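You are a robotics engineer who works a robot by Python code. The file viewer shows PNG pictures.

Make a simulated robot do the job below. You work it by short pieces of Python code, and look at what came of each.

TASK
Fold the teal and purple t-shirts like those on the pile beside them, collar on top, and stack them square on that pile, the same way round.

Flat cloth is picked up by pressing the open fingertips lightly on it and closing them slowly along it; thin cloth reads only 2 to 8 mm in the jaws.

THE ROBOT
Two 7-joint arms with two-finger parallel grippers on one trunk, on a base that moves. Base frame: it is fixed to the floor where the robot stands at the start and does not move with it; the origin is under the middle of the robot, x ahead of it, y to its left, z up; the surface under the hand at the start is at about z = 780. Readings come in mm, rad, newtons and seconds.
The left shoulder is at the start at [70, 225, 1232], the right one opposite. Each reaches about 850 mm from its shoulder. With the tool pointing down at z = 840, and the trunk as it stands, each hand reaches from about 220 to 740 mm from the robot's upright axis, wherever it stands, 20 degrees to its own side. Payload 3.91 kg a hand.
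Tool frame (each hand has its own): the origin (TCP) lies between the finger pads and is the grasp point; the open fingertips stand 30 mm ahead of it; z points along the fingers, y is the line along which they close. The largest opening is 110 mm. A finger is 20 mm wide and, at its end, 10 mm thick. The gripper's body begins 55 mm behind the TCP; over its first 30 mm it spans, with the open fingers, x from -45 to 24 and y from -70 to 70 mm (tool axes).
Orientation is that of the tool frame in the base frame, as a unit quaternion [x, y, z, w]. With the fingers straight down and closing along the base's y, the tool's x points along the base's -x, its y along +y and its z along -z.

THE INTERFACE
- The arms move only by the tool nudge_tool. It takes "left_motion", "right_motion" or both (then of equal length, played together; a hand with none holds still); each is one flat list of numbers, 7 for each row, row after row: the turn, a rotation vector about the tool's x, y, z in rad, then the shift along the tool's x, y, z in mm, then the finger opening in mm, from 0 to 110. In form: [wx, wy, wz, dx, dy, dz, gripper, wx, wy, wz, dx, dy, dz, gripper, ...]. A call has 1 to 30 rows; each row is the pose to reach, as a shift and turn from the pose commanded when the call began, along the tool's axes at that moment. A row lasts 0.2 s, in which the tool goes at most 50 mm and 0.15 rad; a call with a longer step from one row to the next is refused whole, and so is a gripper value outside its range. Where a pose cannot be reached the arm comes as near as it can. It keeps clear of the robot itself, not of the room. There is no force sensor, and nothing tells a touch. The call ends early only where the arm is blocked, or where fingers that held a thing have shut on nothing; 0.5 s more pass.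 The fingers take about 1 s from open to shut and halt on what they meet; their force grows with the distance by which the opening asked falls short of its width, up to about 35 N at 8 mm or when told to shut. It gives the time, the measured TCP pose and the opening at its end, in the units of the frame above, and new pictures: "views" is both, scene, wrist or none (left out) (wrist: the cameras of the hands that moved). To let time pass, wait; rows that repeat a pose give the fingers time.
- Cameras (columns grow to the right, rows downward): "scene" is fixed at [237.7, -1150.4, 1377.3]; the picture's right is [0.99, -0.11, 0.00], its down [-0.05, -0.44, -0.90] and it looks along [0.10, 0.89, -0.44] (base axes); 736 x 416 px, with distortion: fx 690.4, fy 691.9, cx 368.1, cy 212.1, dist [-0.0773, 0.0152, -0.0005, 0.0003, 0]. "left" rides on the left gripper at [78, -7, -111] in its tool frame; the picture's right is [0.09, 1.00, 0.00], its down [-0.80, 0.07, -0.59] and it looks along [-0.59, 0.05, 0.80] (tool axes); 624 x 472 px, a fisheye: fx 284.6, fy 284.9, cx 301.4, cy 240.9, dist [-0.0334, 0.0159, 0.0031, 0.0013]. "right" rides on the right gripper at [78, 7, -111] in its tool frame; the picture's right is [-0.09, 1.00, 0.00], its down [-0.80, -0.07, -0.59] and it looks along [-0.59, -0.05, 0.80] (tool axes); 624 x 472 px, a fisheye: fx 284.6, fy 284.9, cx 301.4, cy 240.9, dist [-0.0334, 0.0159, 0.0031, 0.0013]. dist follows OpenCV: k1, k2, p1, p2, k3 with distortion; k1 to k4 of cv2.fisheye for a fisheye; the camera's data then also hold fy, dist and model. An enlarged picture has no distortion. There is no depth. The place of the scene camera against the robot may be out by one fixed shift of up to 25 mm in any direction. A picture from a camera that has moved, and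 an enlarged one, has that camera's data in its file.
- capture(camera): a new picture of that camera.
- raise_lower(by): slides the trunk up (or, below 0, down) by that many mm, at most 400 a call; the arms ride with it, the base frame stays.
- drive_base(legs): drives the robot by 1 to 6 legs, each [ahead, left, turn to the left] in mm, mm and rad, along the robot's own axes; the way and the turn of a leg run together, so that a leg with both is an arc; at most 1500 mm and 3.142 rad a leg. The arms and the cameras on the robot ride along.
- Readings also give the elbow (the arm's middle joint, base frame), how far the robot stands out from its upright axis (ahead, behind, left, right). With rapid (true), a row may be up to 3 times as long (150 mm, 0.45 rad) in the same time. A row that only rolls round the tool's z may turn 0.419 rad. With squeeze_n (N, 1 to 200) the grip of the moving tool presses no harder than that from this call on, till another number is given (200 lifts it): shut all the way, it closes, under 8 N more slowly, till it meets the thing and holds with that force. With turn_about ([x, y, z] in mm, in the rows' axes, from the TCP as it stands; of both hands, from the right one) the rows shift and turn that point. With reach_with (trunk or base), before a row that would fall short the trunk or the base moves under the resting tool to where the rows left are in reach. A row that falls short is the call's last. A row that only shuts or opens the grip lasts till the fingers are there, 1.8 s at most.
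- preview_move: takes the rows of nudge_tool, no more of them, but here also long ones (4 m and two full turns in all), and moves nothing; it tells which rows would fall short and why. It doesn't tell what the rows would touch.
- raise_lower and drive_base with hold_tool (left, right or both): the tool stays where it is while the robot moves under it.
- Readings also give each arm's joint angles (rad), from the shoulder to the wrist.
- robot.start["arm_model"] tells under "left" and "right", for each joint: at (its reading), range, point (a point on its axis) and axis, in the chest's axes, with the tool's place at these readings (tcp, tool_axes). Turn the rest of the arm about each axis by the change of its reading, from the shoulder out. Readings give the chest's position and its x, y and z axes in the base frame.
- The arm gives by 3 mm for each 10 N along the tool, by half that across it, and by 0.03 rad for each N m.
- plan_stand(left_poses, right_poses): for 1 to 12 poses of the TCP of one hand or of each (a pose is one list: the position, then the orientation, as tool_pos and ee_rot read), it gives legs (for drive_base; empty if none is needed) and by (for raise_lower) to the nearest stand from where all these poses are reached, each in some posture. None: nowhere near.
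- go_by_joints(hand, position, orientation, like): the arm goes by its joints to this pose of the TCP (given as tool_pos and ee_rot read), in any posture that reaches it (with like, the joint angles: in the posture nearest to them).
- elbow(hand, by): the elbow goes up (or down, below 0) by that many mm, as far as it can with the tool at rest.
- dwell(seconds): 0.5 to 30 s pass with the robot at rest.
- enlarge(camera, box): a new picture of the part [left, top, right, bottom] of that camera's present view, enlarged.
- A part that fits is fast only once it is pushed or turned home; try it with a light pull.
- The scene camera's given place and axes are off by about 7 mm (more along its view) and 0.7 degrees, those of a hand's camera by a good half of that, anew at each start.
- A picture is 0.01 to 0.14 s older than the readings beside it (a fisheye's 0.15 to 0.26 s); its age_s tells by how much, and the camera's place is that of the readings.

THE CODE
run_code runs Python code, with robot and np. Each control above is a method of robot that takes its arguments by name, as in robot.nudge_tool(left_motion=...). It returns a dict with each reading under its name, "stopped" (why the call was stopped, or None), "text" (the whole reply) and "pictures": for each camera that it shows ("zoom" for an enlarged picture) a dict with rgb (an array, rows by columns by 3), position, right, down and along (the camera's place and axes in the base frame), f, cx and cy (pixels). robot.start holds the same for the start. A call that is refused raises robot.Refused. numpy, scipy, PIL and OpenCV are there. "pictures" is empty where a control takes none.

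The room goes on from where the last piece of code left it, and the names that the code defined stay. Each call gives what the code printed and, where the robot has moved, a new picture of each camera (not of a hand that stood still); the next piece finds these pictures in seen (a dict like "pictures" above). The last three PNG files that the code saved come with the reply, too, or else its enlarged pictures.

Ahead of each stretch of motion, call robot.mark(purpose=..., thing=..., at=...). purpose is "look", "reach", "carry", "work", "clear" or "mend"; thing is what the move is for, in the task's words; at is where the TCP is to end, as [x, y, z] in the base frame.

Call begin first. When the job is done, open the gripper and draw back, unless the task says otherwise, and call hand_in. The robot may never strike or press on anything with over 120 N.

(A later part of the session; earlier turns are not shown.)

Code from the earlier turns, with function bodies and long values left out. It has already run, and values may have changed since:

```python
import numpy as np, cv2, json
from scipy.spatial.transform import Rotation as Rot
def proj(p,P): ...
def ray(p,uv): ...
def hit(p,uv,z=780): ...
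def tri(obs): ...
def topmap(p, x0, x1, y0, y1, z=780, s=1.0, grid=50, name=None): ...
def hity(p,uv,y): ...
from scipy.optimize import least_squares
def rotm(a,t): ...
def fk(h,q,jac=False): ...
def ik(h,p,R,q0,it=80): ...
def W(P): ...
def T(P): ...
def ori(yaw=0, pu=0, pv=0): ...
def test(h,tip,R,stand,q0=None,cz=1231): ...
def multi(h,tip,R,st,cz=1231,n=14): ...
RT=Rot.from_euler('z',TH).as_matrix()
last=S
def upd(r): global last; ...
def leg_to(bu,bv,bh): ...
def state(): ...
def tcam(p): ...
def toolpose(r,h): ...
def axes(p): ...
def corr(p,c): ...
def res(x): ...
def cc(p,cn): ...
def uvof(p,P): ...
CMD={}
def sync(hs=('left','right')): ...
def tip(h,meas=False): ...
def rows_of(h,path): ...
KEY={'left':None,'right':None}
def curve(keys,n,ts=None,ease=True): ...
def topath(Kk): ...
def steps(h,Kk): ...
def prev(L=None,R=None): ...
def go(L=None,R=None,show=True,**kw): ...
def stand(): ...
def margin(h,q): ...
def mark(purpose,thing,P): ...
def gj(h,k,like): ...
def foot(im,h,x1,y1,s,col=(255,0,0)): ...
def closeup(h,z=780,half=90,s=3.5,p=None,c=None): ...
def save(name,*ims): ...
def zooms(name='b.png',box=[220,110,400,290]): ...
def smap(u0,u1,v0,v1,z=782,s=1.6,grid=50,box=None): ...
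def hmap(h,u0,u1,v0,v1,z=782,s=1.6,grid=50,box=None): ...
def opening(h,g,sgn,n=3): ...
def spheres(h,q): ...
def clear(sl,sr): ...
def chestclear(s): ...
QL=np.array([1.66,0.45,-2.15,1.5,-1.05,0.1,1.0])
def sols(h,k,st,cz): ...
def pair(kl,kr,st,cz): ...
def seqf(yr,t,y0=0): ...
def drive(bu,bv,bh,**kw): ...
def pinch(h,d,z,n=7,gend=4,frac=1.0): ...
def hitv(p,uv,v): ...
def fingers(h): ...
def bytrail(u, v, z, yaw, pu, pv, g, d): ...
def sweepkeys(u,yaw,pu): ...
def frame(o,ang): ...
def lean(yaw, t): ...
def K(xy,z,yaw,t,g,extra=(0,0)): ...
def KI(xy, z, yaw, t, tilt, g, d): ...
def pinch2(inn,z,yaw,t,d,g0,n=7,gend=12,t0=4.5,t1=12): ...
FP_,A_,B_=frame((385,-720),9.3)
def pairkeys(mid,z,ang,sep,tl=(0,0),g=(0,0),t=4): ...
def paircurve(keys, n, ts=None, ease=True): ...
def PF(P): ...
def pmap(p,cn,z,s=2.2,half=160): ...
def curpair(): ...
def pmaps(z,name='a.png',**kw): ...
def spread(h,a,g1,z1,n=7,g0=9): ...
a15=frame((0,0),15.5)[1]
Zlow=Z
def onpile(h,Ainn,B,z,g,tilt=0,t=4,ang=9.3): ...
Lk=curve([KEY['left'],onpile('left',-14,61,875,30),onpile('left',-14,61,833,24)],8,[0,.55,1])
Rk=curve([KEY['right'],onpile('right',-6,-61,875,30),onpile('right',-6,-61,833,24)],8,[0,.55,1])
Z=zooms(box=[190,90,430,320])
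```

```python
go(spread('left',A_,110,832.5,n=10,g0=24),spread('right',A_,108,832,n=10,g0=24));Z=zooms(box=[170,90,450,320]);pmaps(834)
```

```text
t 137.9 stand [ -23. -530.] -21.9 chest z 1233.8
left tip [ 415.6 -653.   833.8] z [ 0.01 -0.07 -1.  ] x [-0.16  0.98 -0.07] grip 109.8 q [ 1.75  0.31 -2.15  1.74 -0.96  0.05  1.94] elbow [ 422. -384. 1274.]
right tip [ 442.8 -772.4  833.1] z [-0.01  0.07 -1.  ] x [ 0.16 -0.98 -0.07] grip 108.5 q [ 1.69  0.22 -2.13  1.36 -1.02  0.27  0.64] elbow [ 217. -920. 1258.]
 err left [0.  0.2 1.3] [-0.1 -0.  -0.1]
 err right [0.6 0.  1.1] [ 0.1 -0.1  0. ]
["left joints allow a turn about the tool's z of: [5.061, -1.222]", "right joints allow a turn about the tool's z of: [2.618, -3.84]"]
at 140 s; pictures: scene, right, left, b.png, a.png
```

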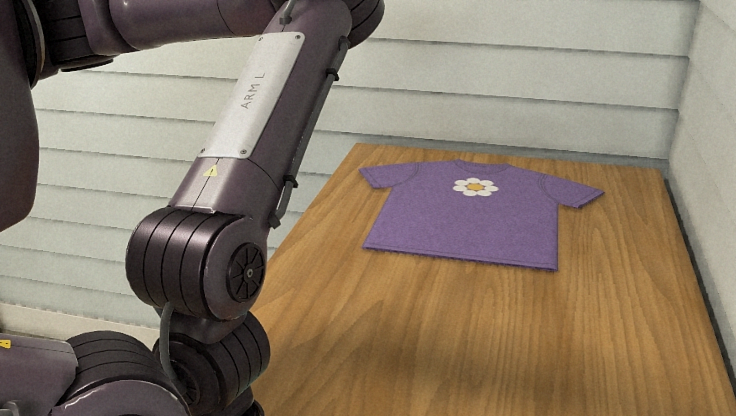

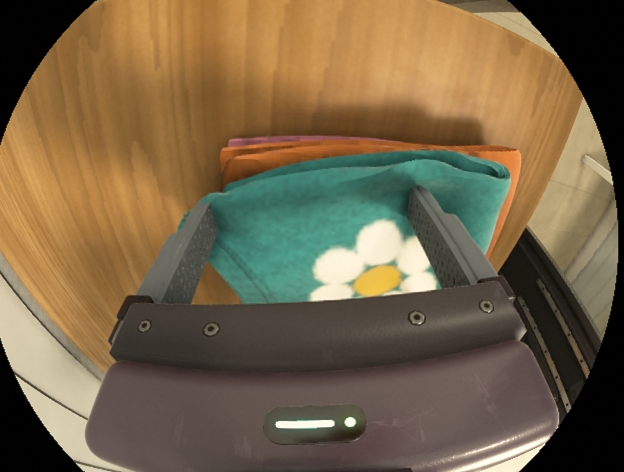

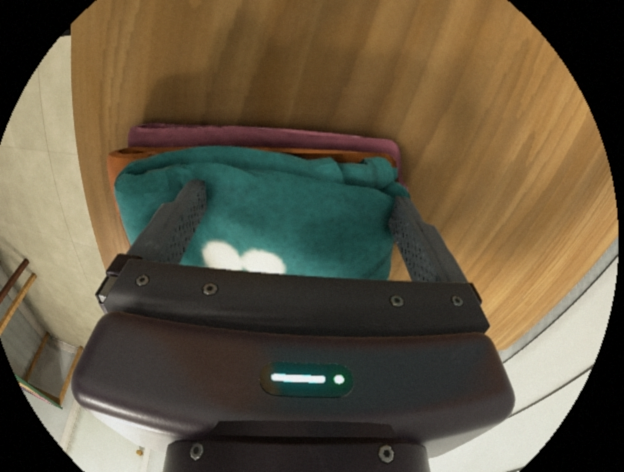

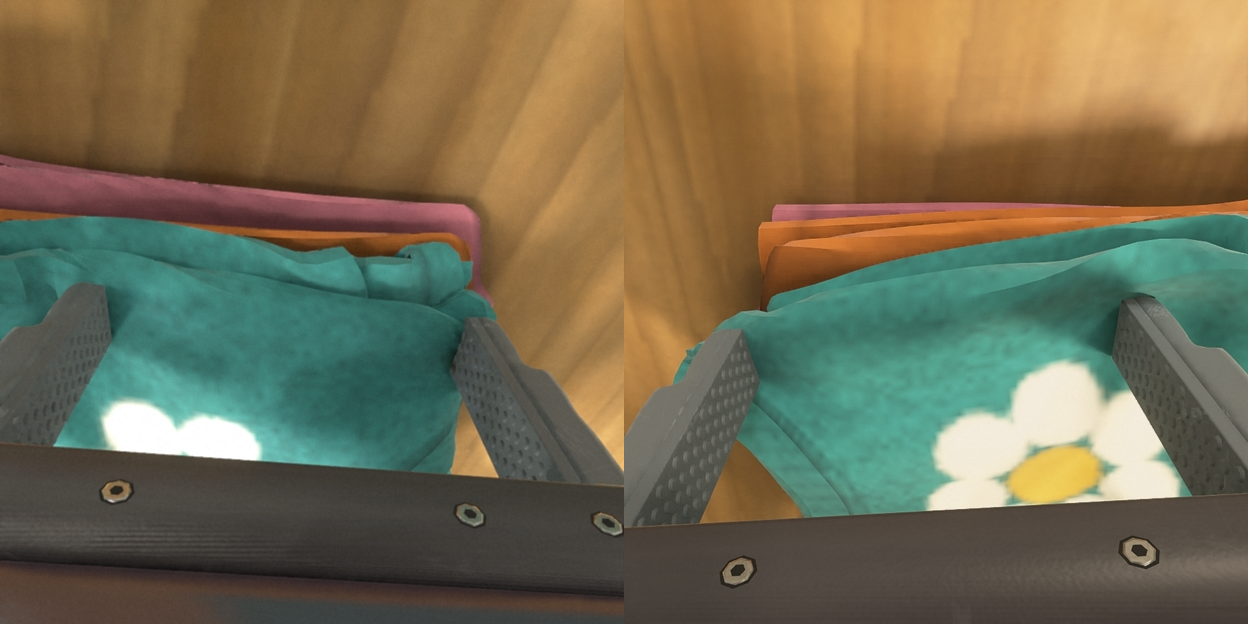

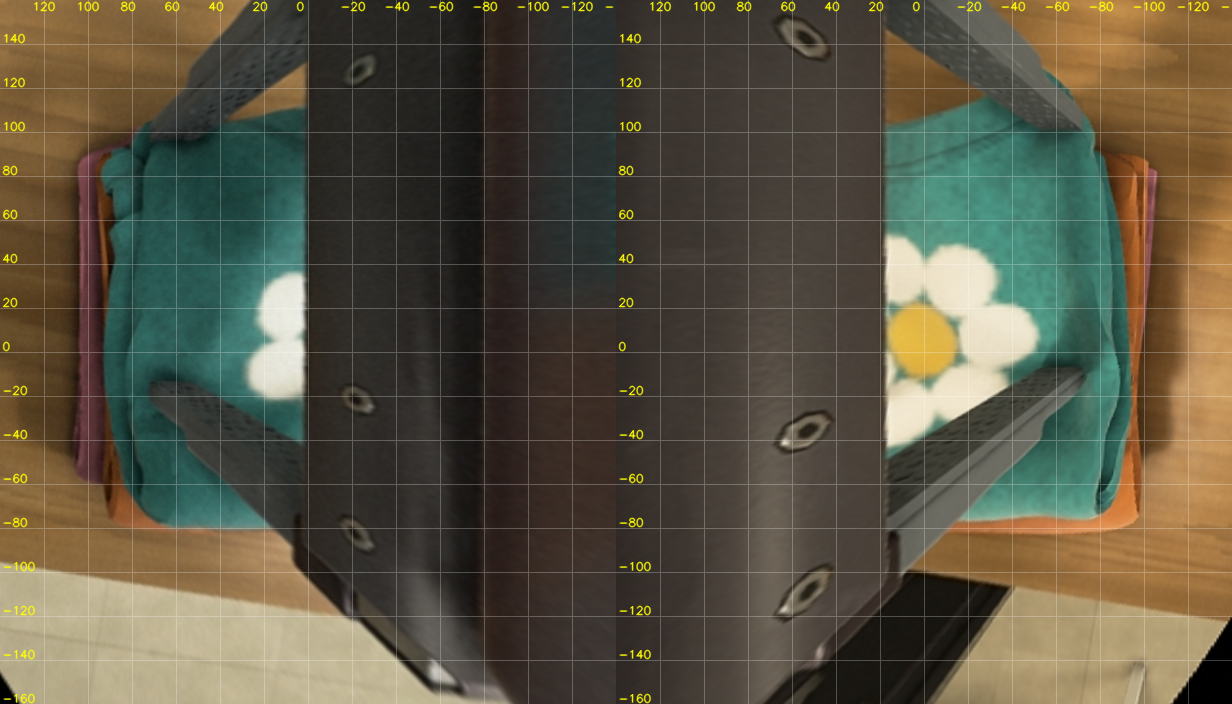

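```python
mark('mend','teal t-shirt',(395,-718,834))
Lk=curve([KEY['left'],onpile('left',-17,61,831.5,110,tilt=-3),onpile('left',-47,61,831.5,110,tilt=-3)],9,[0,.3,1]);Rk=curve([KEY['right'],onpile('right',-9,-61,831,108,tilt=-3),onpile('right',-41,-61,831,108,tilt=-3)],9,[0,.3,1])
go(Lk,Rk);Z=zooms(box=[170,90,450,320]);pmaps(836)
```

```text
t 142.6 stand [ -23. -530.] -21.9 chest z 1232.5
left tip [ 384.3 -657.9  834.8] z [ 0.06 -0.06 -1.  ] x [-0.16  0.98 -0.07] grip 109.5 q [ 1.76  0.26 -2.14  1.83 -0.99 -0.03  2.08] elbow [ 419. -400. 1277.]
right tip [ 408.1 -777.4  834.6] z [ 0.03  0.07 -1.  ] x [ 0.17 -0.98 -0.07] grip 108.2 q [ 1.71  0.36 -2.11  1.59 -1.    0.14  0.69] elbow [ 192. -954. 1262.]
 err left [1.4 0.4 0.4] [-0.   0.1  0.1]
 err right [0.5 0.9 0.8] [-0.   0.4  0.3]
["left joints allow a turn about the tool's z of: [5.236, -1.047]", "right joints allow a turn about the tool's z of: [2.443, -3.84]"]
at 144 s; pictures: scene, right, left, b.png, a.png
```

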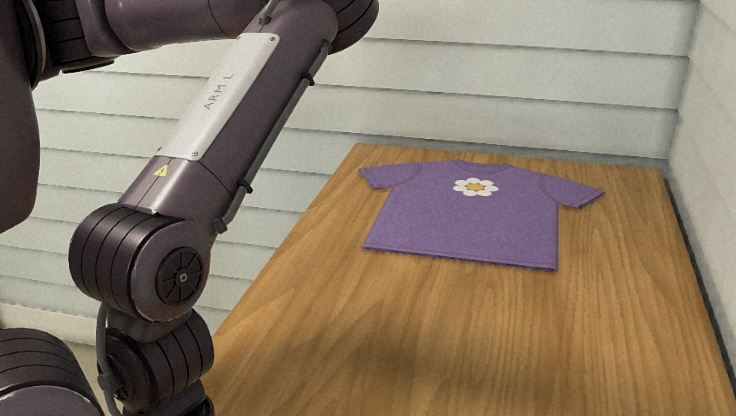

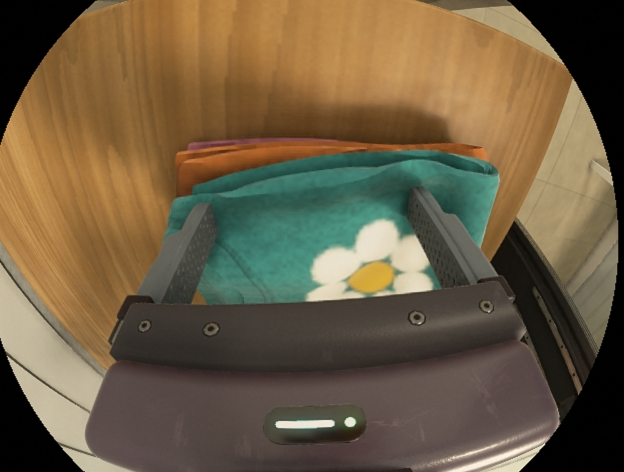

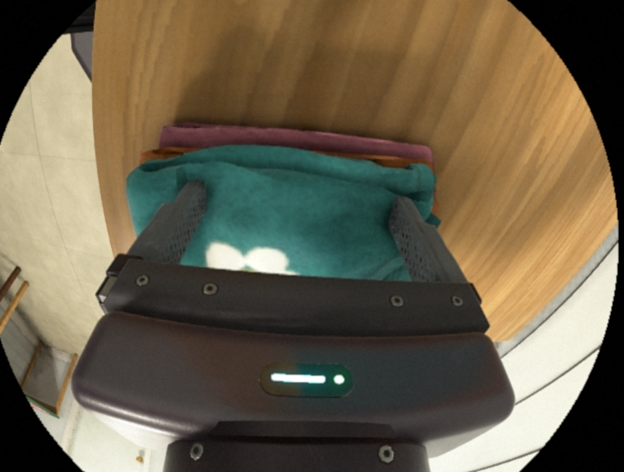

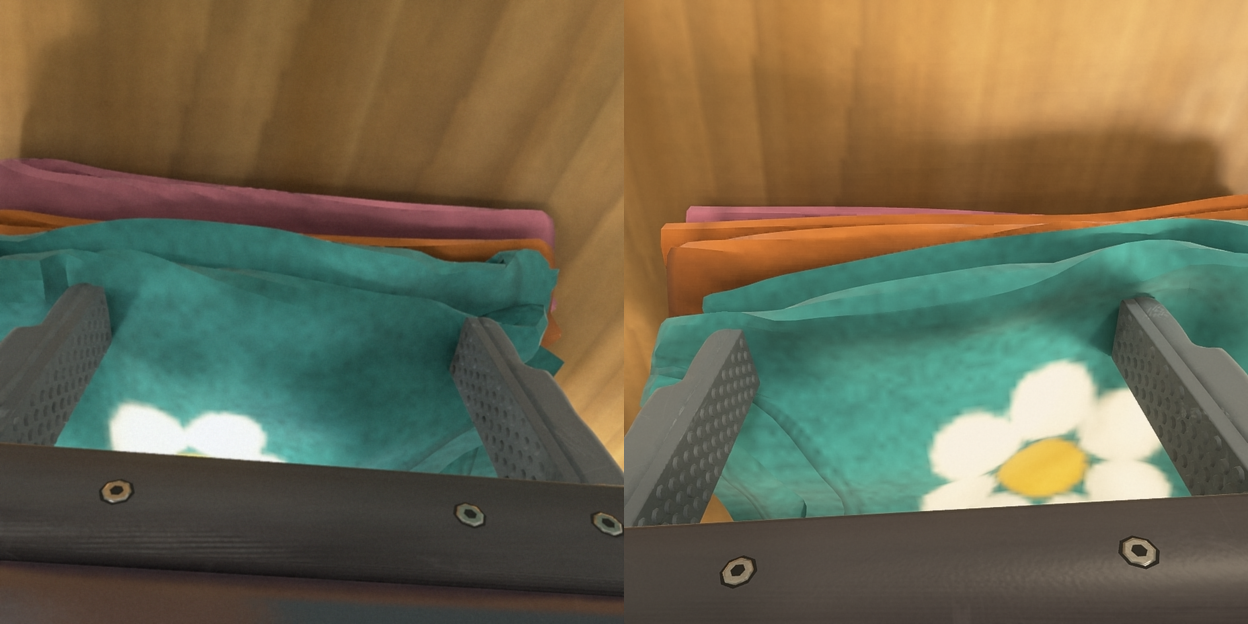

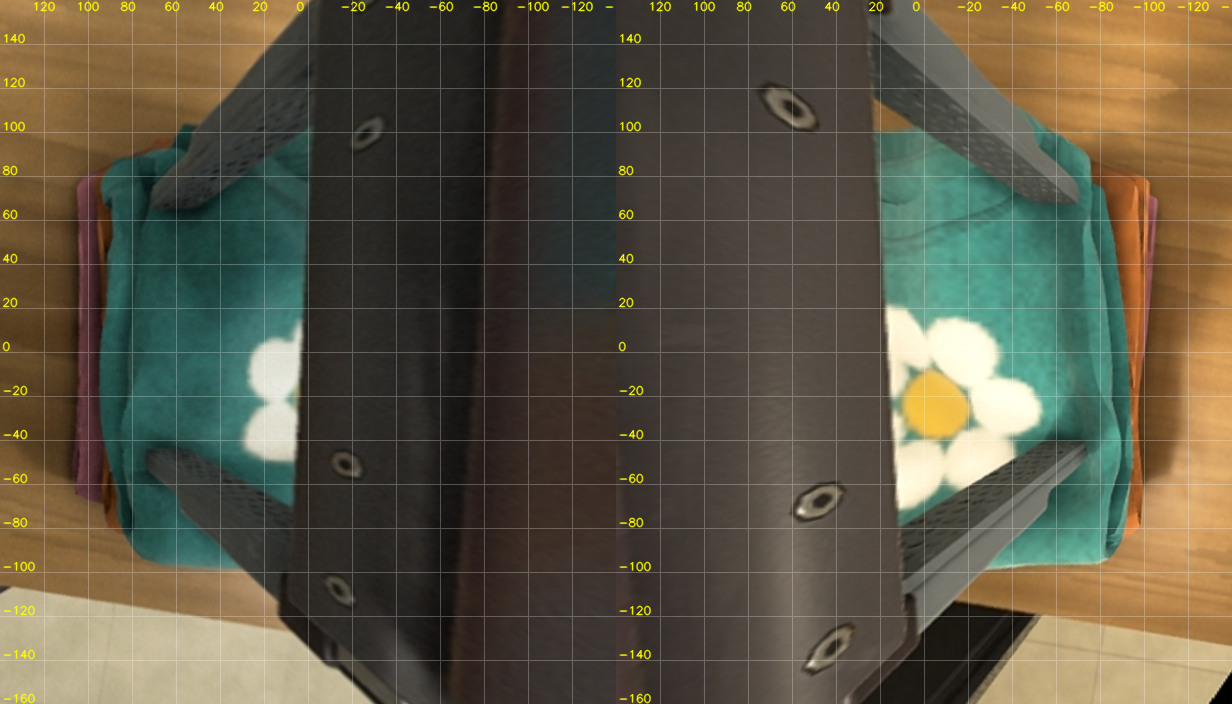

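```python
def sols(h,k,st,cz):
    out=[]
    for j1,j3,j4 in ((1.25,-1.7,1.5),(1.65,-2.15,1.5),(1.95,-2.45,1.5),(2.3,-1.9,1.8)):
        for j7 in (0.0,2.0):
            q0=QL.copy();q0[0]=j1;q0[2]=j3;q0[3]=j4;q0[6]=j7
            q,er,_=test(h,k[:3],ori(*k[3:6]),st,q0,cz)
            if er<1: out.append(q);break
    return out
def flipposes(v0,vt,uc=505):
    return [((674,35,782,-180,0,0),(366,35,782,180,0,0)),((uc+154,vt,1205,-180,0,-45),(uc-154,vt,1205,180,0,-45)),((uc+154,vt+200,1010,-180,0,-30),(uc-154,vt+200,1010,180,0,-30)),((uc+154,v0,795,-180,0,-25),(uc-154,v0,795,180,0,-25)),((uc+154,v0+80,792,-180,0,0),(uc-154,v0+80,792,180,0,0))]
for st in [(60,0,-15),(40,0,-25),(60,30,-25),(30,40,-20),(60,-40,-20),(20,-20,-30)]:
    print(st,[pair(a,b,st,1231) for a,b in flipposes(-10,-440)])
print('left near')
for st in [(100,-130,15),(80,-150,25),(60,-200,30),(100,-200,25)]:
    print(st,[pair((*b[:3],-180,*b[4:]),(*a[:3],180,*a[4:]),st,1231) for a,b in flipposes(-10,-440)])
```

```text
(60, 0, -15) ['95(-0.3,-0.1)', 'LR', '76(-0.1,-0.0)', 'R', '73(-0.3,-0.0)']
(40, 0, -25) ['100(-0.3,-0.3)', 'L', '94(-0.1,-0.2)', 'R', 'R']
(60, 30, -25) ['86(-0.3,-0.2)', 'L', '91(-0.0,-0.2)', 'R', '65(-0.3,-0.1)']
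(30, 40, -20) ['119(-0.3,-0.1)', 'LR', '115(-0.1,-0.2)', 'R', '98(-0.3,-0.2)']
(60, -40, -20) ['88(-0.4,-0.2)', 'R', '60(-0.1,-0.0)', 'R', 'R']
(20, -20, -30) ['R', '91(0.1,-0.9)', '95(-0.1,-0.3)', 'R', 'R']
left near
(100, -130, 15) ['105(-0.1,-0.2)', 'R', '30(0.2,-0.4)', 'R', 'R']
(80, -150, 25) ['131(-0.3,-0.2)', 'R', 'R', 'R', '126(-0.4,-0.1)']
(60, -200, 30) ['R', 'R', 'R', 'R', 'R']
(100, -200, 25) ['114(-0.4,-0.1)', 'R', 'R', 'R', 'R']
at 144 s; pictures: none, as the robot has not moved
```

```python
uc=500
for cz in (1231,1300):
  for st in [(60,-20,-20),(40,0,-22),(60,0,-25),(50,20,-28),(80,-10,-30)]:
    print(cz,st,[pair((uc+154,-430,1200,-180,pu,pv),(uc-154,-430,1200,180,0,pv),st,cz) for pu,pv in((0,-25),(20,-25),(0,-45),(20,-45),(20,-60))],'|',[pair((uc+154,-10,795,-180,0,pv),(uc-154,-10,795,180,pu,pv),st,cz) for pu,pv in((0,0),(0,-12),(-12,-20))],pair((674,35,782,-180,0,0),(366,35,782,180,0,0),st,cz))
```

```text
1231 (60, -20, -20) ['LR', 'LR', 'R', 'R', 'R'] | ['70(-0.2,-0.1)', 'R', 'R'] 86(-0.3,-0.1)
1231 (40, 0, -22) ['L', 'L', 'L', '80(0.0,-0.8)', '64(0.3,-0.7)'] | ['91(-0.3,-0.1)', 'R', 'R'] 103(-0.3,-0.2)
1231 (60, 0, -25) ['L', 'L', '90(0.1,-0.8)', '80(0.3,-0.8)', '56(0.3,-0.7)'] | ['69(-0.2,-0.2)', 'R', 'R'] 83(-0.3,-0.2)
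1231 (50, 20, -28) ['L', 'L', '103(0.2,-0.9)', '80(0.2,-0.9)', '72(0.3,-0.7)'] | ['80(-0.2,-0.2)', 'R', 'R'] 91(-0.3,-0.3)
1231 (80, -10, -30) ['L', '60(-0.1,-1.0)', '77(0.1,-0.8)', '77(0.3,-0.8)', '46(0.4,-0.6)'] | ['42(-0.2,-0.2)', 'R', 'R'] R
1300 (60, -20, -20) ['L', 'L', '82(0.0,-0.6)', '80(0.1,-0.6)', '54(0.3,-0.4)'] | ['95(-0.3,-0.2)', 'R', 'R'] 97(-0.3,-0.3)
1300 (40, 0, -22) ['L', 'L', '93(0.3,-0.6)', '80(0.1,-0.6)', '77(0.2,-0.5)'] | ['113(-0.3,-0.3)', '97(-0.3,-0.2)', 'R'] 112(-0.3,-0.3)
1300 (60, 0, -25) ['L', 'L', '95(0.1,-0.6)', '80(-0.1,-0.6)', '66(0.3,-0.4)'] | ['92(-0.2,-0.3)', 'R', 'R'] 94(-0.3,-0.3)
1300 (50, 20, -28) ['L', 'L', '111(0.1,-0.7)', '80(0.1,-0.7)', '79(0.3,-0.5)'] | ['102(-0.2,-0.4)', 'R', 'R'] 100(-0.3,-0.4)
1300 (80, -10, -30) ['101(0.2,-0.9)', '80(-0.2,-0.9)', '81(0.1,-0.6)', '80(0.3,-0.6)', '52(0.3,-0.4)'] | ['65(-0.2,-0.3)', 'R', 'R'] 79(-0.3,-0.5)
at 144 s; pictures: none, as the robot has not moved
```

```python
def resync():
    for h in('left','right'):
        p,R=toolpose(last,h); CMD[h]=dict(p=p,R=R,g=CMD[h]['g']); k=KEY[h].copy(); k[:3]=tip(h); Rt=RT.T@R
        k[3:6]=least_squares(lambda a:Rot.from_matrix(ori(*a)@Rt.T).as_rotvec(),k[3:6]).x; KEY[h]=k
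mark('clear','teal t-shirt',(395,-718,904))
upd(robot.raise_lower(by=70));resync();state();Z=zooms(box=[170,40,470,310]);pmaps(838)
```

```text
t 146.3 stand [ -23. -530.] -21.9 chest z 1303.1
left tip [ 383.4 -658.2  903.7] z [ 0.06 -0.06 -1.  ] x [-0.16  0.98 -0.07] grip 109.8 q [ 1.76  0.25 -2.14  1.83 -0.98 -0.03  2.08] elbow [ 419. -401. 1347.]
right tip [ 408.1 -778.3  903.3] z [ 0.03  0.07 -1.  ] x [ 0.17 -0.98 -0.07] grip 108.5 q [ 1.72  0.35 -2.13  1.59 -0.98  0.14  0.7 ] elbow [ 192. -953. 1335.]
at 146 s; pictures: scene, right, left, b.png, a.png
```

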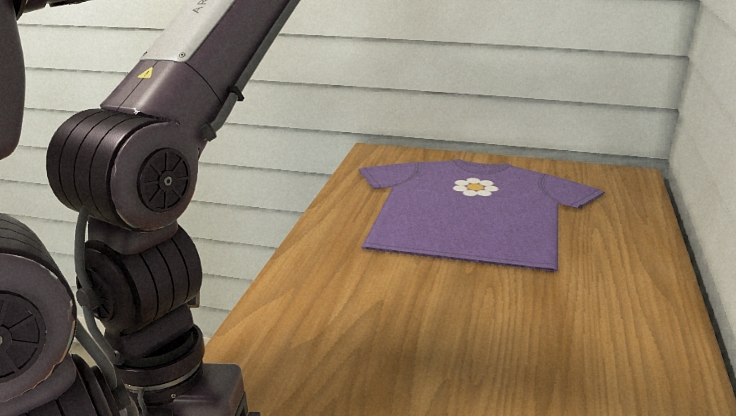

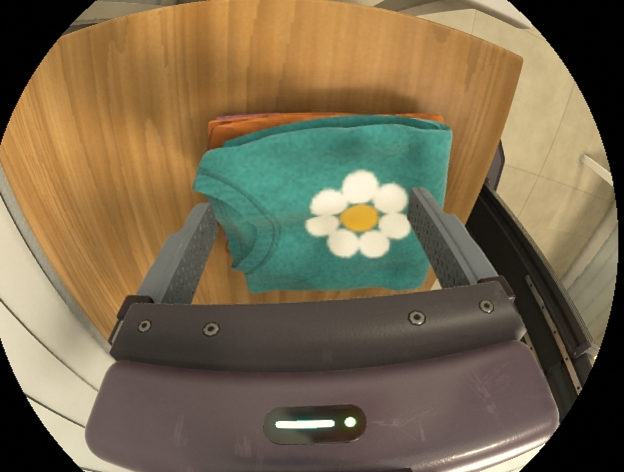

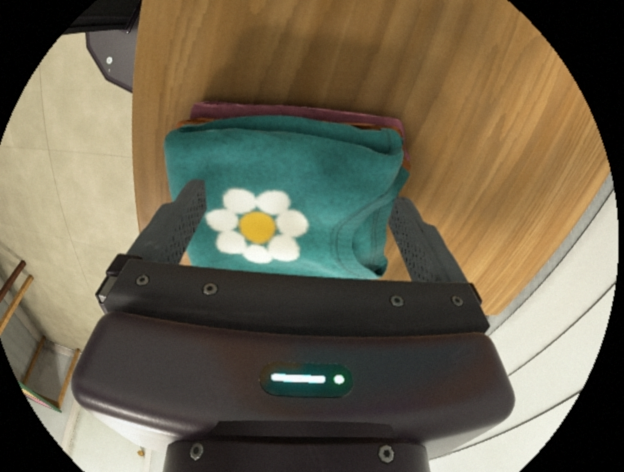

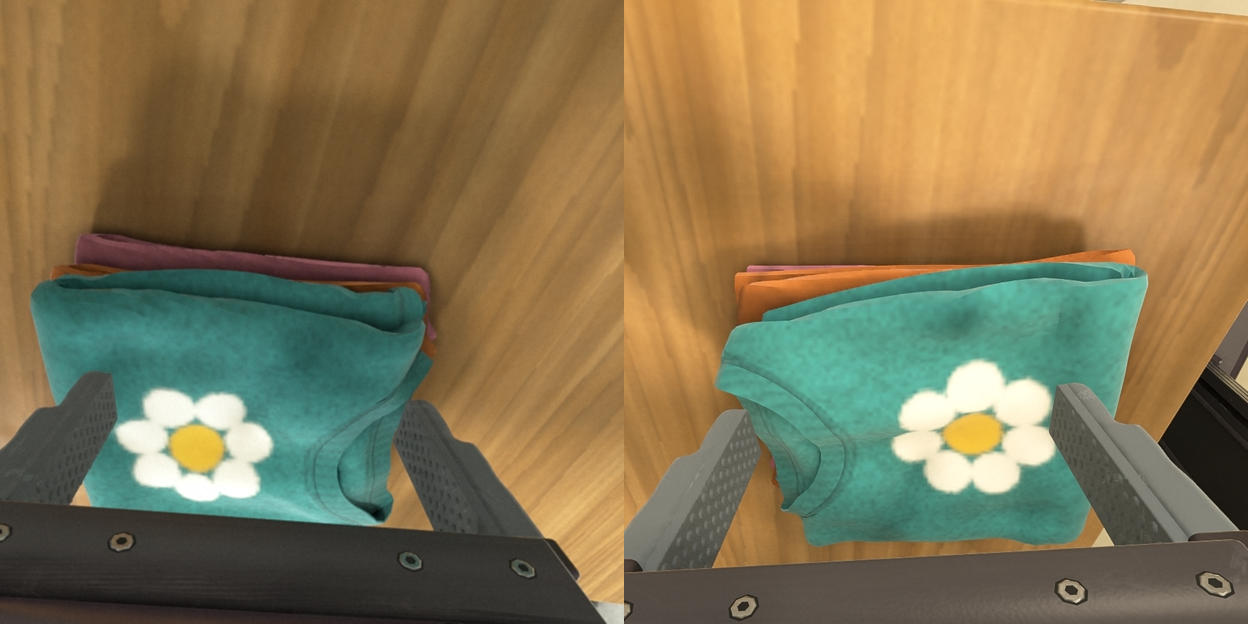

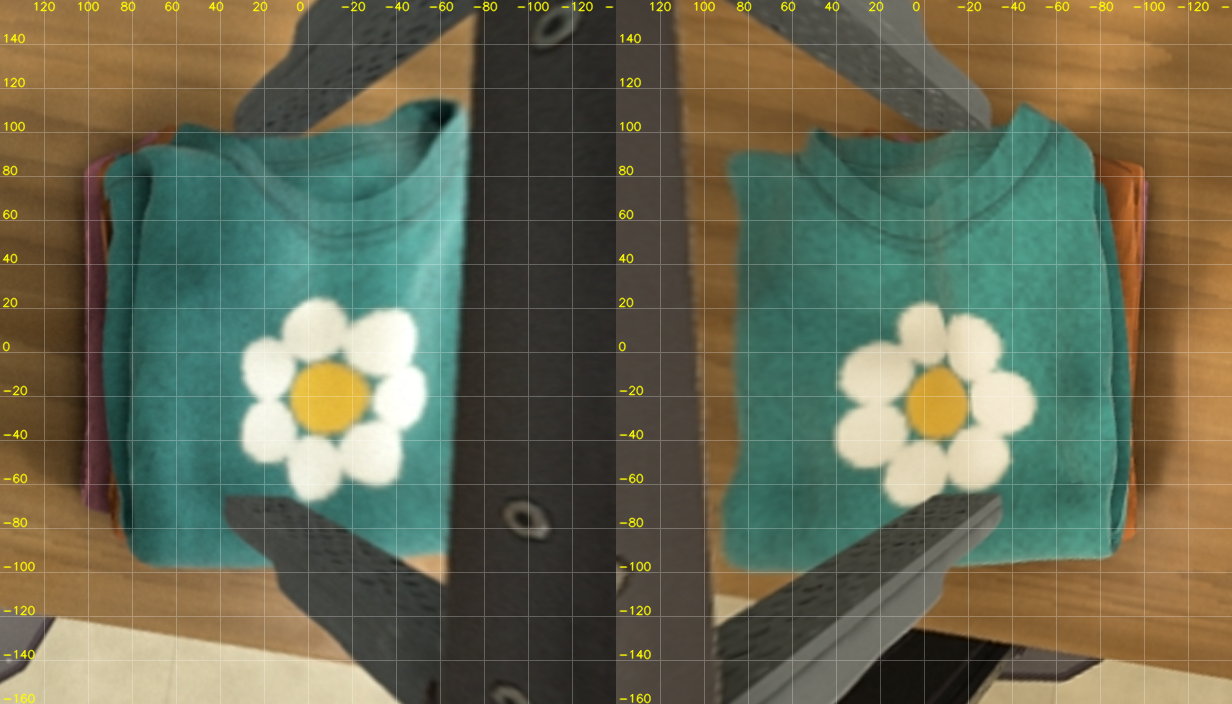

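```python
mark('reach','purple t-shirt',(520,33,782))
drive(50,5,-24)
Lk=curve([KEY['left'],[620,-10,880,-150,0,0,60],[673,33,830,-178,0,0,36],[673,33,802,-180,0,0,34]],18,[0,.52,.85,1])
Rk=curve([KEY['right'],[400,-60,880,150,0,0,60],[366,30,830,178,0,0,36],[366,33,802,180,0,0,34]],18,[0,.52,.85,1])
r=prev(Lk,Rk)
if not any('short' in k for k in r):
    go(Lk,Rk); save('a.png',closeup('left',z=782,half=70,s=4),closeup('right',z=782,half=70,s=4))
```

```text
t 150.0 stand [51.  6.] -23.9 chest z 1303.1
left tip [ 451.1 -132.9  904. ] z [ 0.06 -0.07 -1.  ] x [-0.12  0.99 -0.07] grip 109.8 q [ 1.76  0.26 -2.14  1.83 -0.98 -0.04  2.08] elbow [ 497.  123. 1347.]
right tip [ 471.4 -253.8  903.8] z [ 0.04  0.07 -1.  ] x [ 0.13 -0.99 -0.07] grip 108.5 q [ 1.72  0.35 -2.13  1.59 -0.98  0.14  0.7 ] elbow [ 249. -421. 1335.]
{'left': array([ 451.07, -132.94,  904.02,  -82.96,    3.43,   -3.85,  110.  ]), 'right': array([ 471.36, -253.76,  903.8 ,   97.4 ,    2.25,    4.14,  108.  ])}
left max step (np.float64(26.1), np.float64(0.145)) 18
right max step (np.float64(27.9), np.float64(0.128)) 18
every row is in reach
t 154.7 stand [51.  6.] -23.9 chest z 1303.2
left tip [672.6  33.1 802.5] z [-0.  0. -1.] x [ 1.  0. -0.] grip 33.8 q [ 1.47  0.52 -2.19  1.1  -0.92  0.2  -0.47] elbow [ 504.  203. 1264.]
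right tip [366.1  32.4 802.5] z [-0. -0. -1.] x [ 1. -0. -0.] grip 33.5 q [ 1.25 -0.33 -2.01  1.35 -1.18 -0.23 -0.28] elbow [ 309. -226. 1207.]
 err left [-0.4  0.1  0.5] [0.2 0.2 0.2]
 err right [ 0.1 -0.6  0.5] [-0.1  0.1 -0.1]
["left joints allow a turn about the tool's z of: [2.793, -4.014]", "right joints allow a turn about the tool's z of: [3.491, -0.175]"]
at 155 s; pictures: scene, right, left, a.png
```

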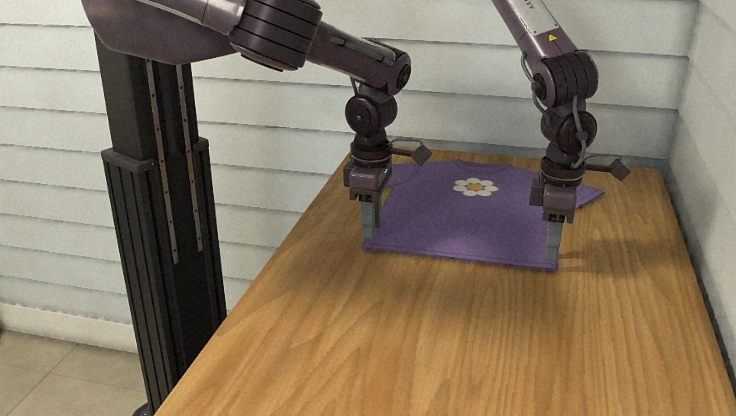

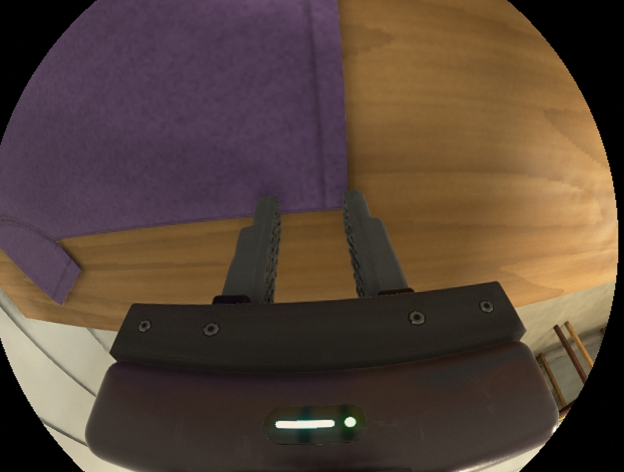

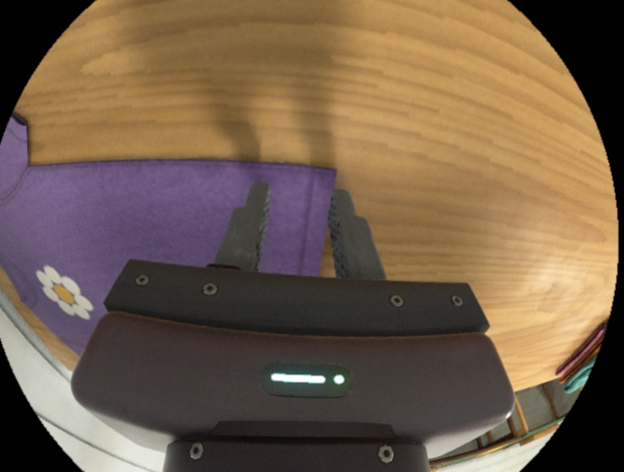

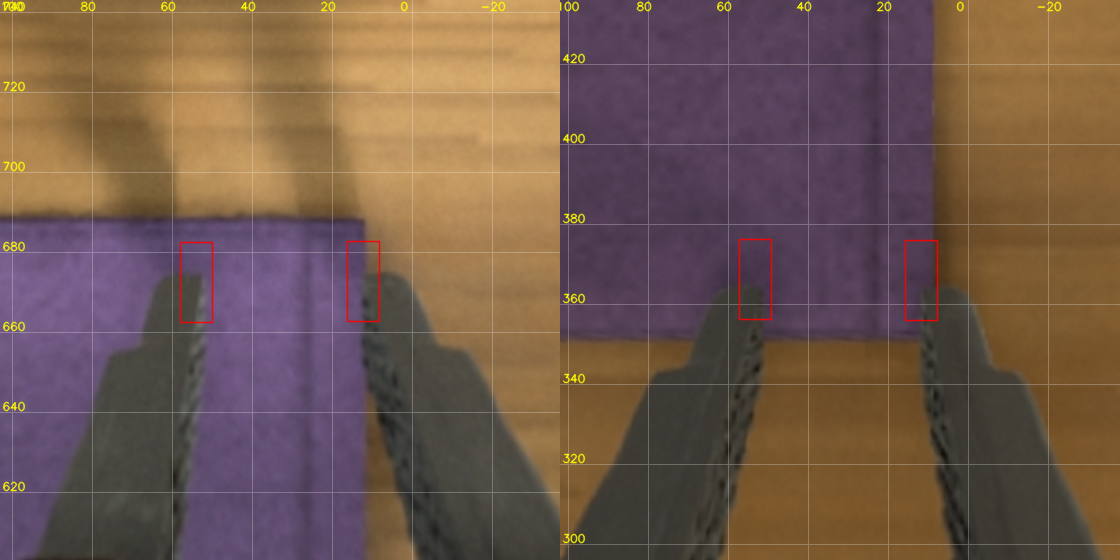

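```python
go(curve([KEY['left'],[675,37,779.5,-180,0,0,35]],4),curve([KEY['right'],[364,34.5,779.5,180,0,0,35]],4),show=False)
print((tip('left',True)-tip('left')).round(1),(tip('right',True)-tip('right')).round(1))
mark('work','purple t-shirt',(505,-430,1200))
go(pinch('left',(0,1),779.5,n=4),pinch('right',(0,1),779.5,n=4));Z=zooms()
def flipk(u,yaw,pu): return [[u+2,20,880,yaw,0,-3,0],[u-4,-110,1060,yaw,pu*.4,-15,0],[u-10,-300,1190,yaw,pu*.8,-34,0],[u-14,-430,1212,yaw,pu,-45,0]]
Lk=curve([KEY['left']]+flipk(675,-180,8),24,[0,.2,.5,.8,1]);Rk=curve([KEY['right']]+flipk(364,180,0),24,[0,.2,.5,.8,1])
r=prev(Lk,Rk)
```

```text
[-0.1 -1.2  3.3] [ 0.5 -0.6  2.8]
t 157.3 stand [51.  6.] -23.9 chest z 1303.5
left tip [675.   48.8 782.8] z [-0. -0. -1.] x [ 1.  0. -0.] grip 8.2 q [ 1.42  0.53 -2.2   1.06 -0.87  0.21 -0.5 ] elbow [ 501.  207. 1252.]
right tip [364.4  43.2 782.3] z [ 0.  0. -1.] x [ 1. -0.  0.] grip 8.5 q [ 1.04 -0.3  -1.87  1.23 -1.27 -0.44 -0.45] elbow [ 286. -224. 1156.]
 err left [ 0.  -3.7  3.3] [-0.2  0.2  0.2]
 err right [ 0.4 -6.8  2.8] [-0.  -0.2 -0. ]
["right hand out of reach, approached as far as the arm can: row 3 (row 3: the arm would meet the robot's body; short by 3.0 mm and 0.0 rad)", "left joints allow a turn about the tool's z of: [2.618, -4.014]", "right joints allow a turn about the tool's z of: [1.396, 0.0]"]
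left max step (np.float64(40.9), np.float64(0.061)) 24
right max step (np.float64(40.9), np.float64(0.06)) 24
every row is in reach
at 157 s; pictures: scene, right, left, b.png
```

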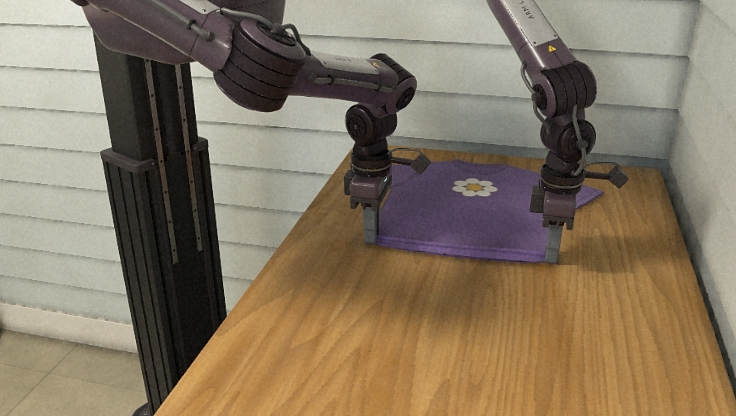

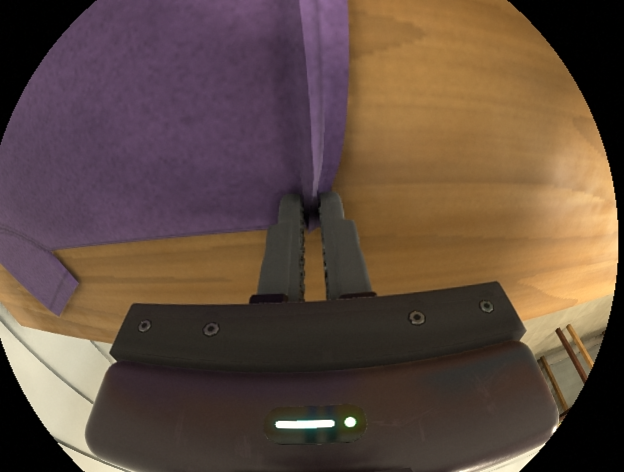

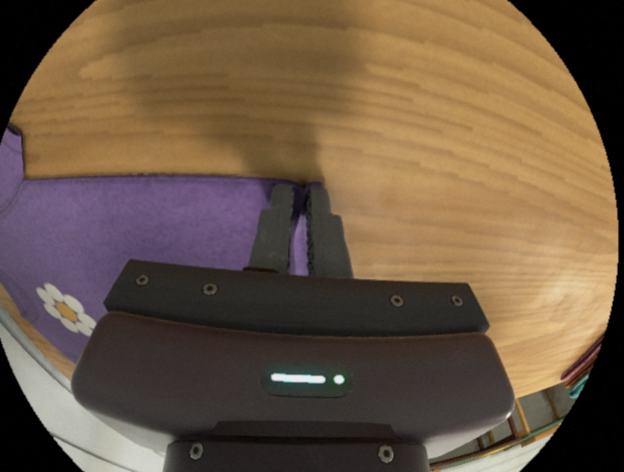

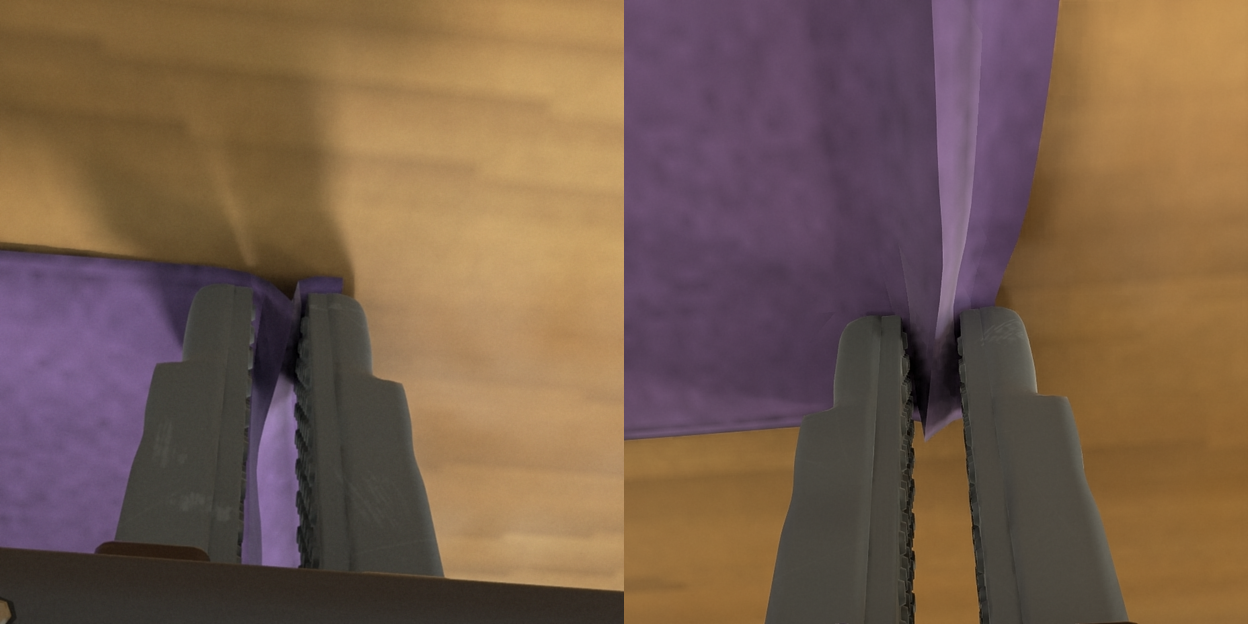

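```python
def setcmd(h,k):
    k=np.array(k,float); Rb=RT@ori(*k[3:6]); CMD[h]=dict(p=W(k[:3])-30*Rb[:,2],R=Rb,g=k[6]); KEY[h]=k
setcmd('left',[675,50.1,779.5,-180,0,0,8]);setcmd('right',[364,44,779.5,180,0,0,8])
kl=KEY['left'].copy();kl[6]=0;kr=KEY['right'].copy();kr[6]=0
go([kl],[kr]);Z=zooms()
```

```text
t 158.2 stand [51.  6.] -23.9 chest z 1303.4
left tip [675.1  49.6 782.8] z [-0.   -0.01 -1.  ] x [ 1.  0. -0.] grip 3.8 q [ 1.42  0.54 -2.2   1.06 -0.87  0.21 -0.51] elbow [ 502.  208. 1252.]
right tip [364.6  44.1 782.3] z [ 0. -0. -1.] x [1. 0. 0.] grip 3.8 q [ 1.04 -0.31 -1.87  1.22 -1.27 -0.44 -0.45] elbow [ 286. -222. 1156.]
 err left [ 0.1 -0.5  3.3] [-0.3  0.3  0.2]
 err right [0.6 0.1 2.8] [-0.2 -0.2  0.1]
["left joints allow a turn about the tool's z of: [2.618, -4.014]", "right joints allow a turn about the tool's z of: [1.396, 0.0]"]
at 158 s; pictures: scene, right, left, b.png
```

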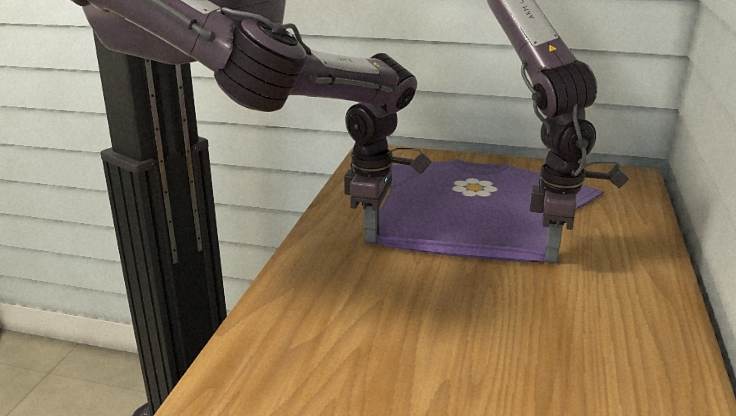

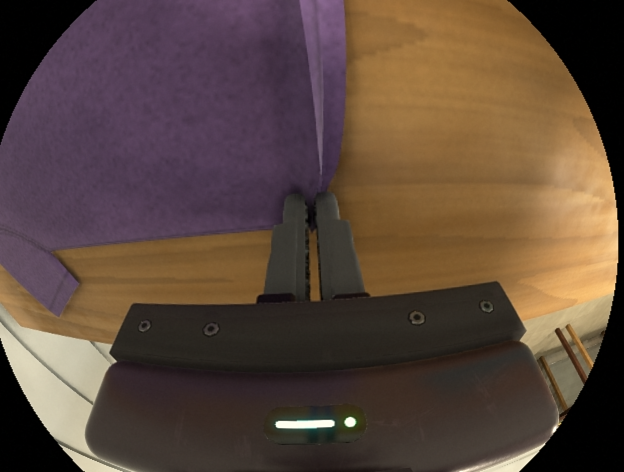

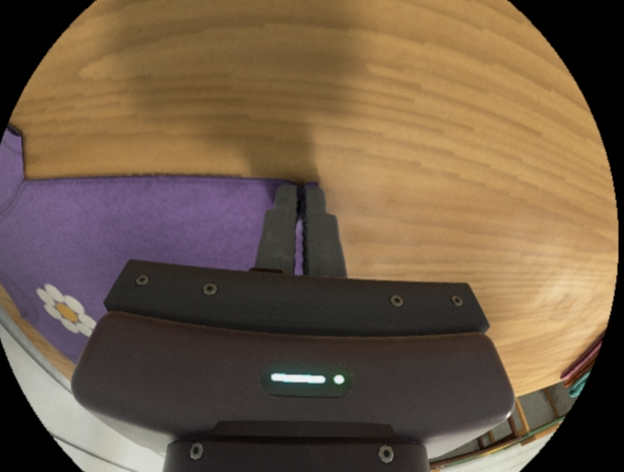

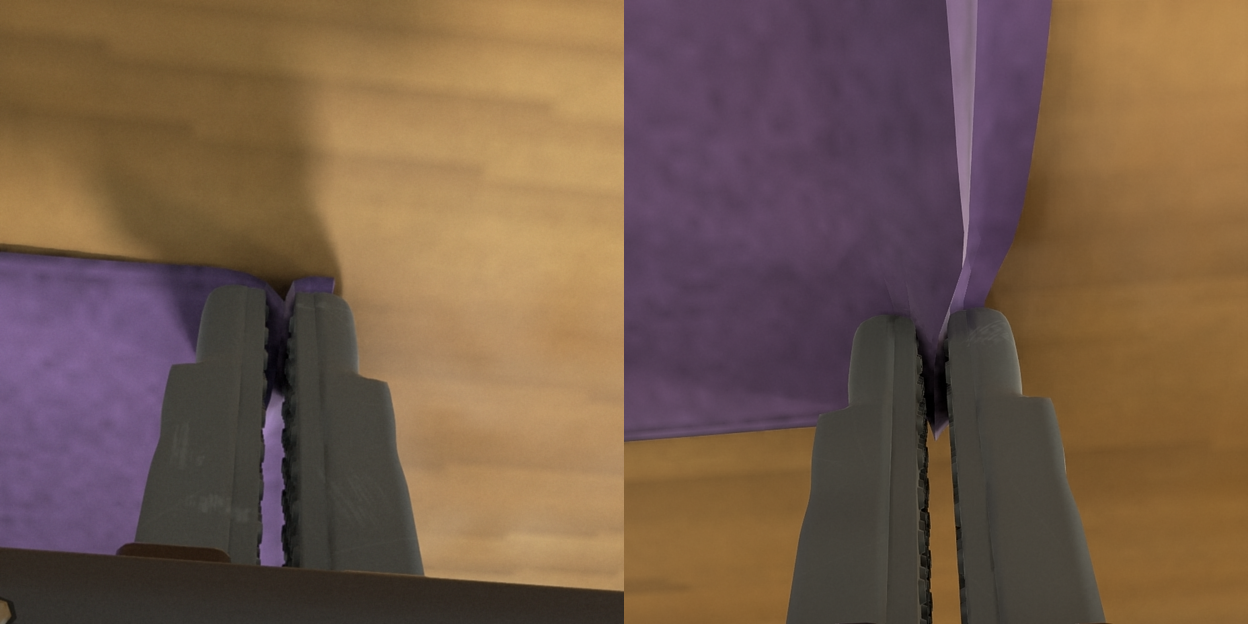

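```python
def flipk(u,yaw,pu): return [[u,20,880,yaw,0,-3,0],[u-4,-110,1060,yaw,pu*.4,-15,0],[u-10,-300,1190,yaw,pu*.8,-34,0],[u-14,-430,1215,yaw,pu,-45,0]]
Lk=curve([KEY['left']]+flipk(675,-180,8),26,[0,.19,.47,.76,1]);Rk=curve([KEY['right']]+flipk(364,180,0),26,[0,.19,.47,.76,1])
r=prev(Lk,Rk)
if not any('short' in k for k in r):
    go(Lk,Rk)
```

```text
left max step (np.float64(40.4), np.float64(0.061)) 26
right max step (np.float64(40.4), np.float64(0.06)) 26
every row is in reach
t 164.7 stand [51.  6.] -23.9 chest z 1303.2
left tip [ 661.6 -429.3 1215.6] z [ 0.14 -0.7  -0.7 ] x [0.99 0.1  0.1 ] grip 3.5 q [ 1.84 -0.15 -1.74  0.54 -0.84  0.44 -0.12] elbow [ 440.   13. 1379.]
right tip [ 351.  -429.6 1214.6] z [-0.   -0.7  -0.71] x [ 1. -0.  0.] grip 3.8 q [ 2.8   0.17 -2.49  2.14 -1.33  0.41 -0.67] elbow [ 114. -305. 1579.]
 err left [0.6 0.7 0.6] [-0.1 -0.1  0. ]
 err right [ 1.   0.4 -0.4] [ 0.2 -0.1 -0.1]
["left joints allow a turn about the tool's z of: [3.665, -3.491]", "right joints allow a turn about the tool's z of: [3.665, -2.269]"]
at 165 s; pictures: scene, right, left
```

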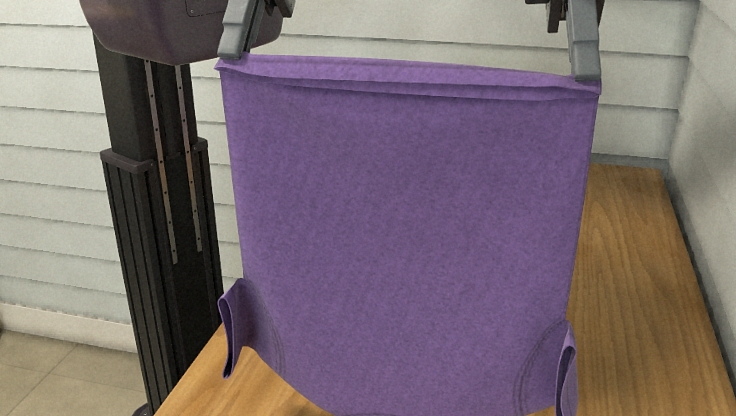

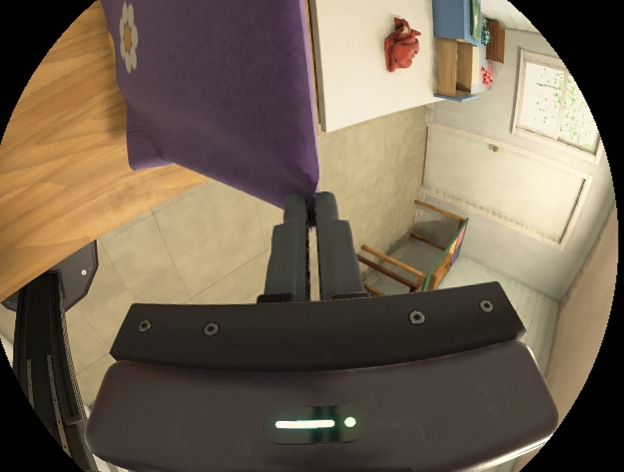

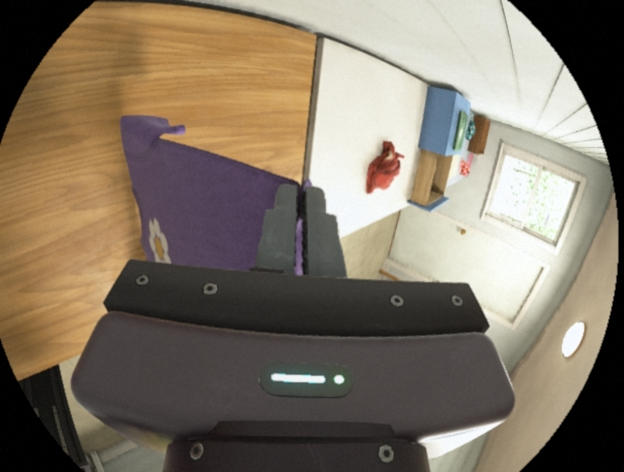

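```python
mark('work','purple t-shirt',(506,0,797))
def layk(u,yaw,pu): return [[u,-392,1187,yaw,pu,-43,0],[u,-288,1086,yaw,pu*.7,-36,0],[u,-150,952,yaw,pu*.3,-24,0],[u,-45,848,yaw,0,-13,0],[u,0,797,yaw,0,-6,0]]
ts=[0,.1,.35,.66,.89,1]
Lk=curve([KEY['left']]+layk(661,-180,8),26,ts);Rk=curve([KEY['right']]+layk(350,180,0),26,ts)
r=prev(Lk,Rk)
if not any('short' in k for k in r):
    go(Lk,Rk); save('a.png',hmap('left',200,820,-460,80,z=783,s=1.3),hmap('right',200,820,-460,80,z=783,s=1.3))
```

```text
left max step (np.float64(29.6), np.float64(0.037)) 26
right max step (np.float64(29.6), np.float64(0.035)) 26
every row is in reach
t 172.0 stand [51.  6.] -23.9 chest z 1303.2
left tip [660.7  -0.4 797.2] z [-0.   -0.1  -0.99] x [ 1.  0. -0.] grip 3.5 q [ 1.42  0.56 -2.11  1.15 -0.86  0.16 -0.47] elbow [ 502.  212. 1254.]
right tip [350.7   0.2 797.6] z [-0.   -0.1  -0.99] x [ 1.  0. -0.] grip 3.5 q [ 1.27 -0.33 -2.07  1.4  -1.24 -0.24 -0.21] elbow [ 310. -227. 1212.]
 err left [-0.3 -0.4  0.2] [0.1 0.1 0.1]
 err right [0.7 0.2 0.6] [ 0.2 -0.   0.2]
["left joints allow a turn about the tool's z of: [2.793, -4.014]", "right joints allow a turn about the tool's z of: [3.316, -0.175]"]
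at 172 s; pictures: scene, right, left, a.png
```

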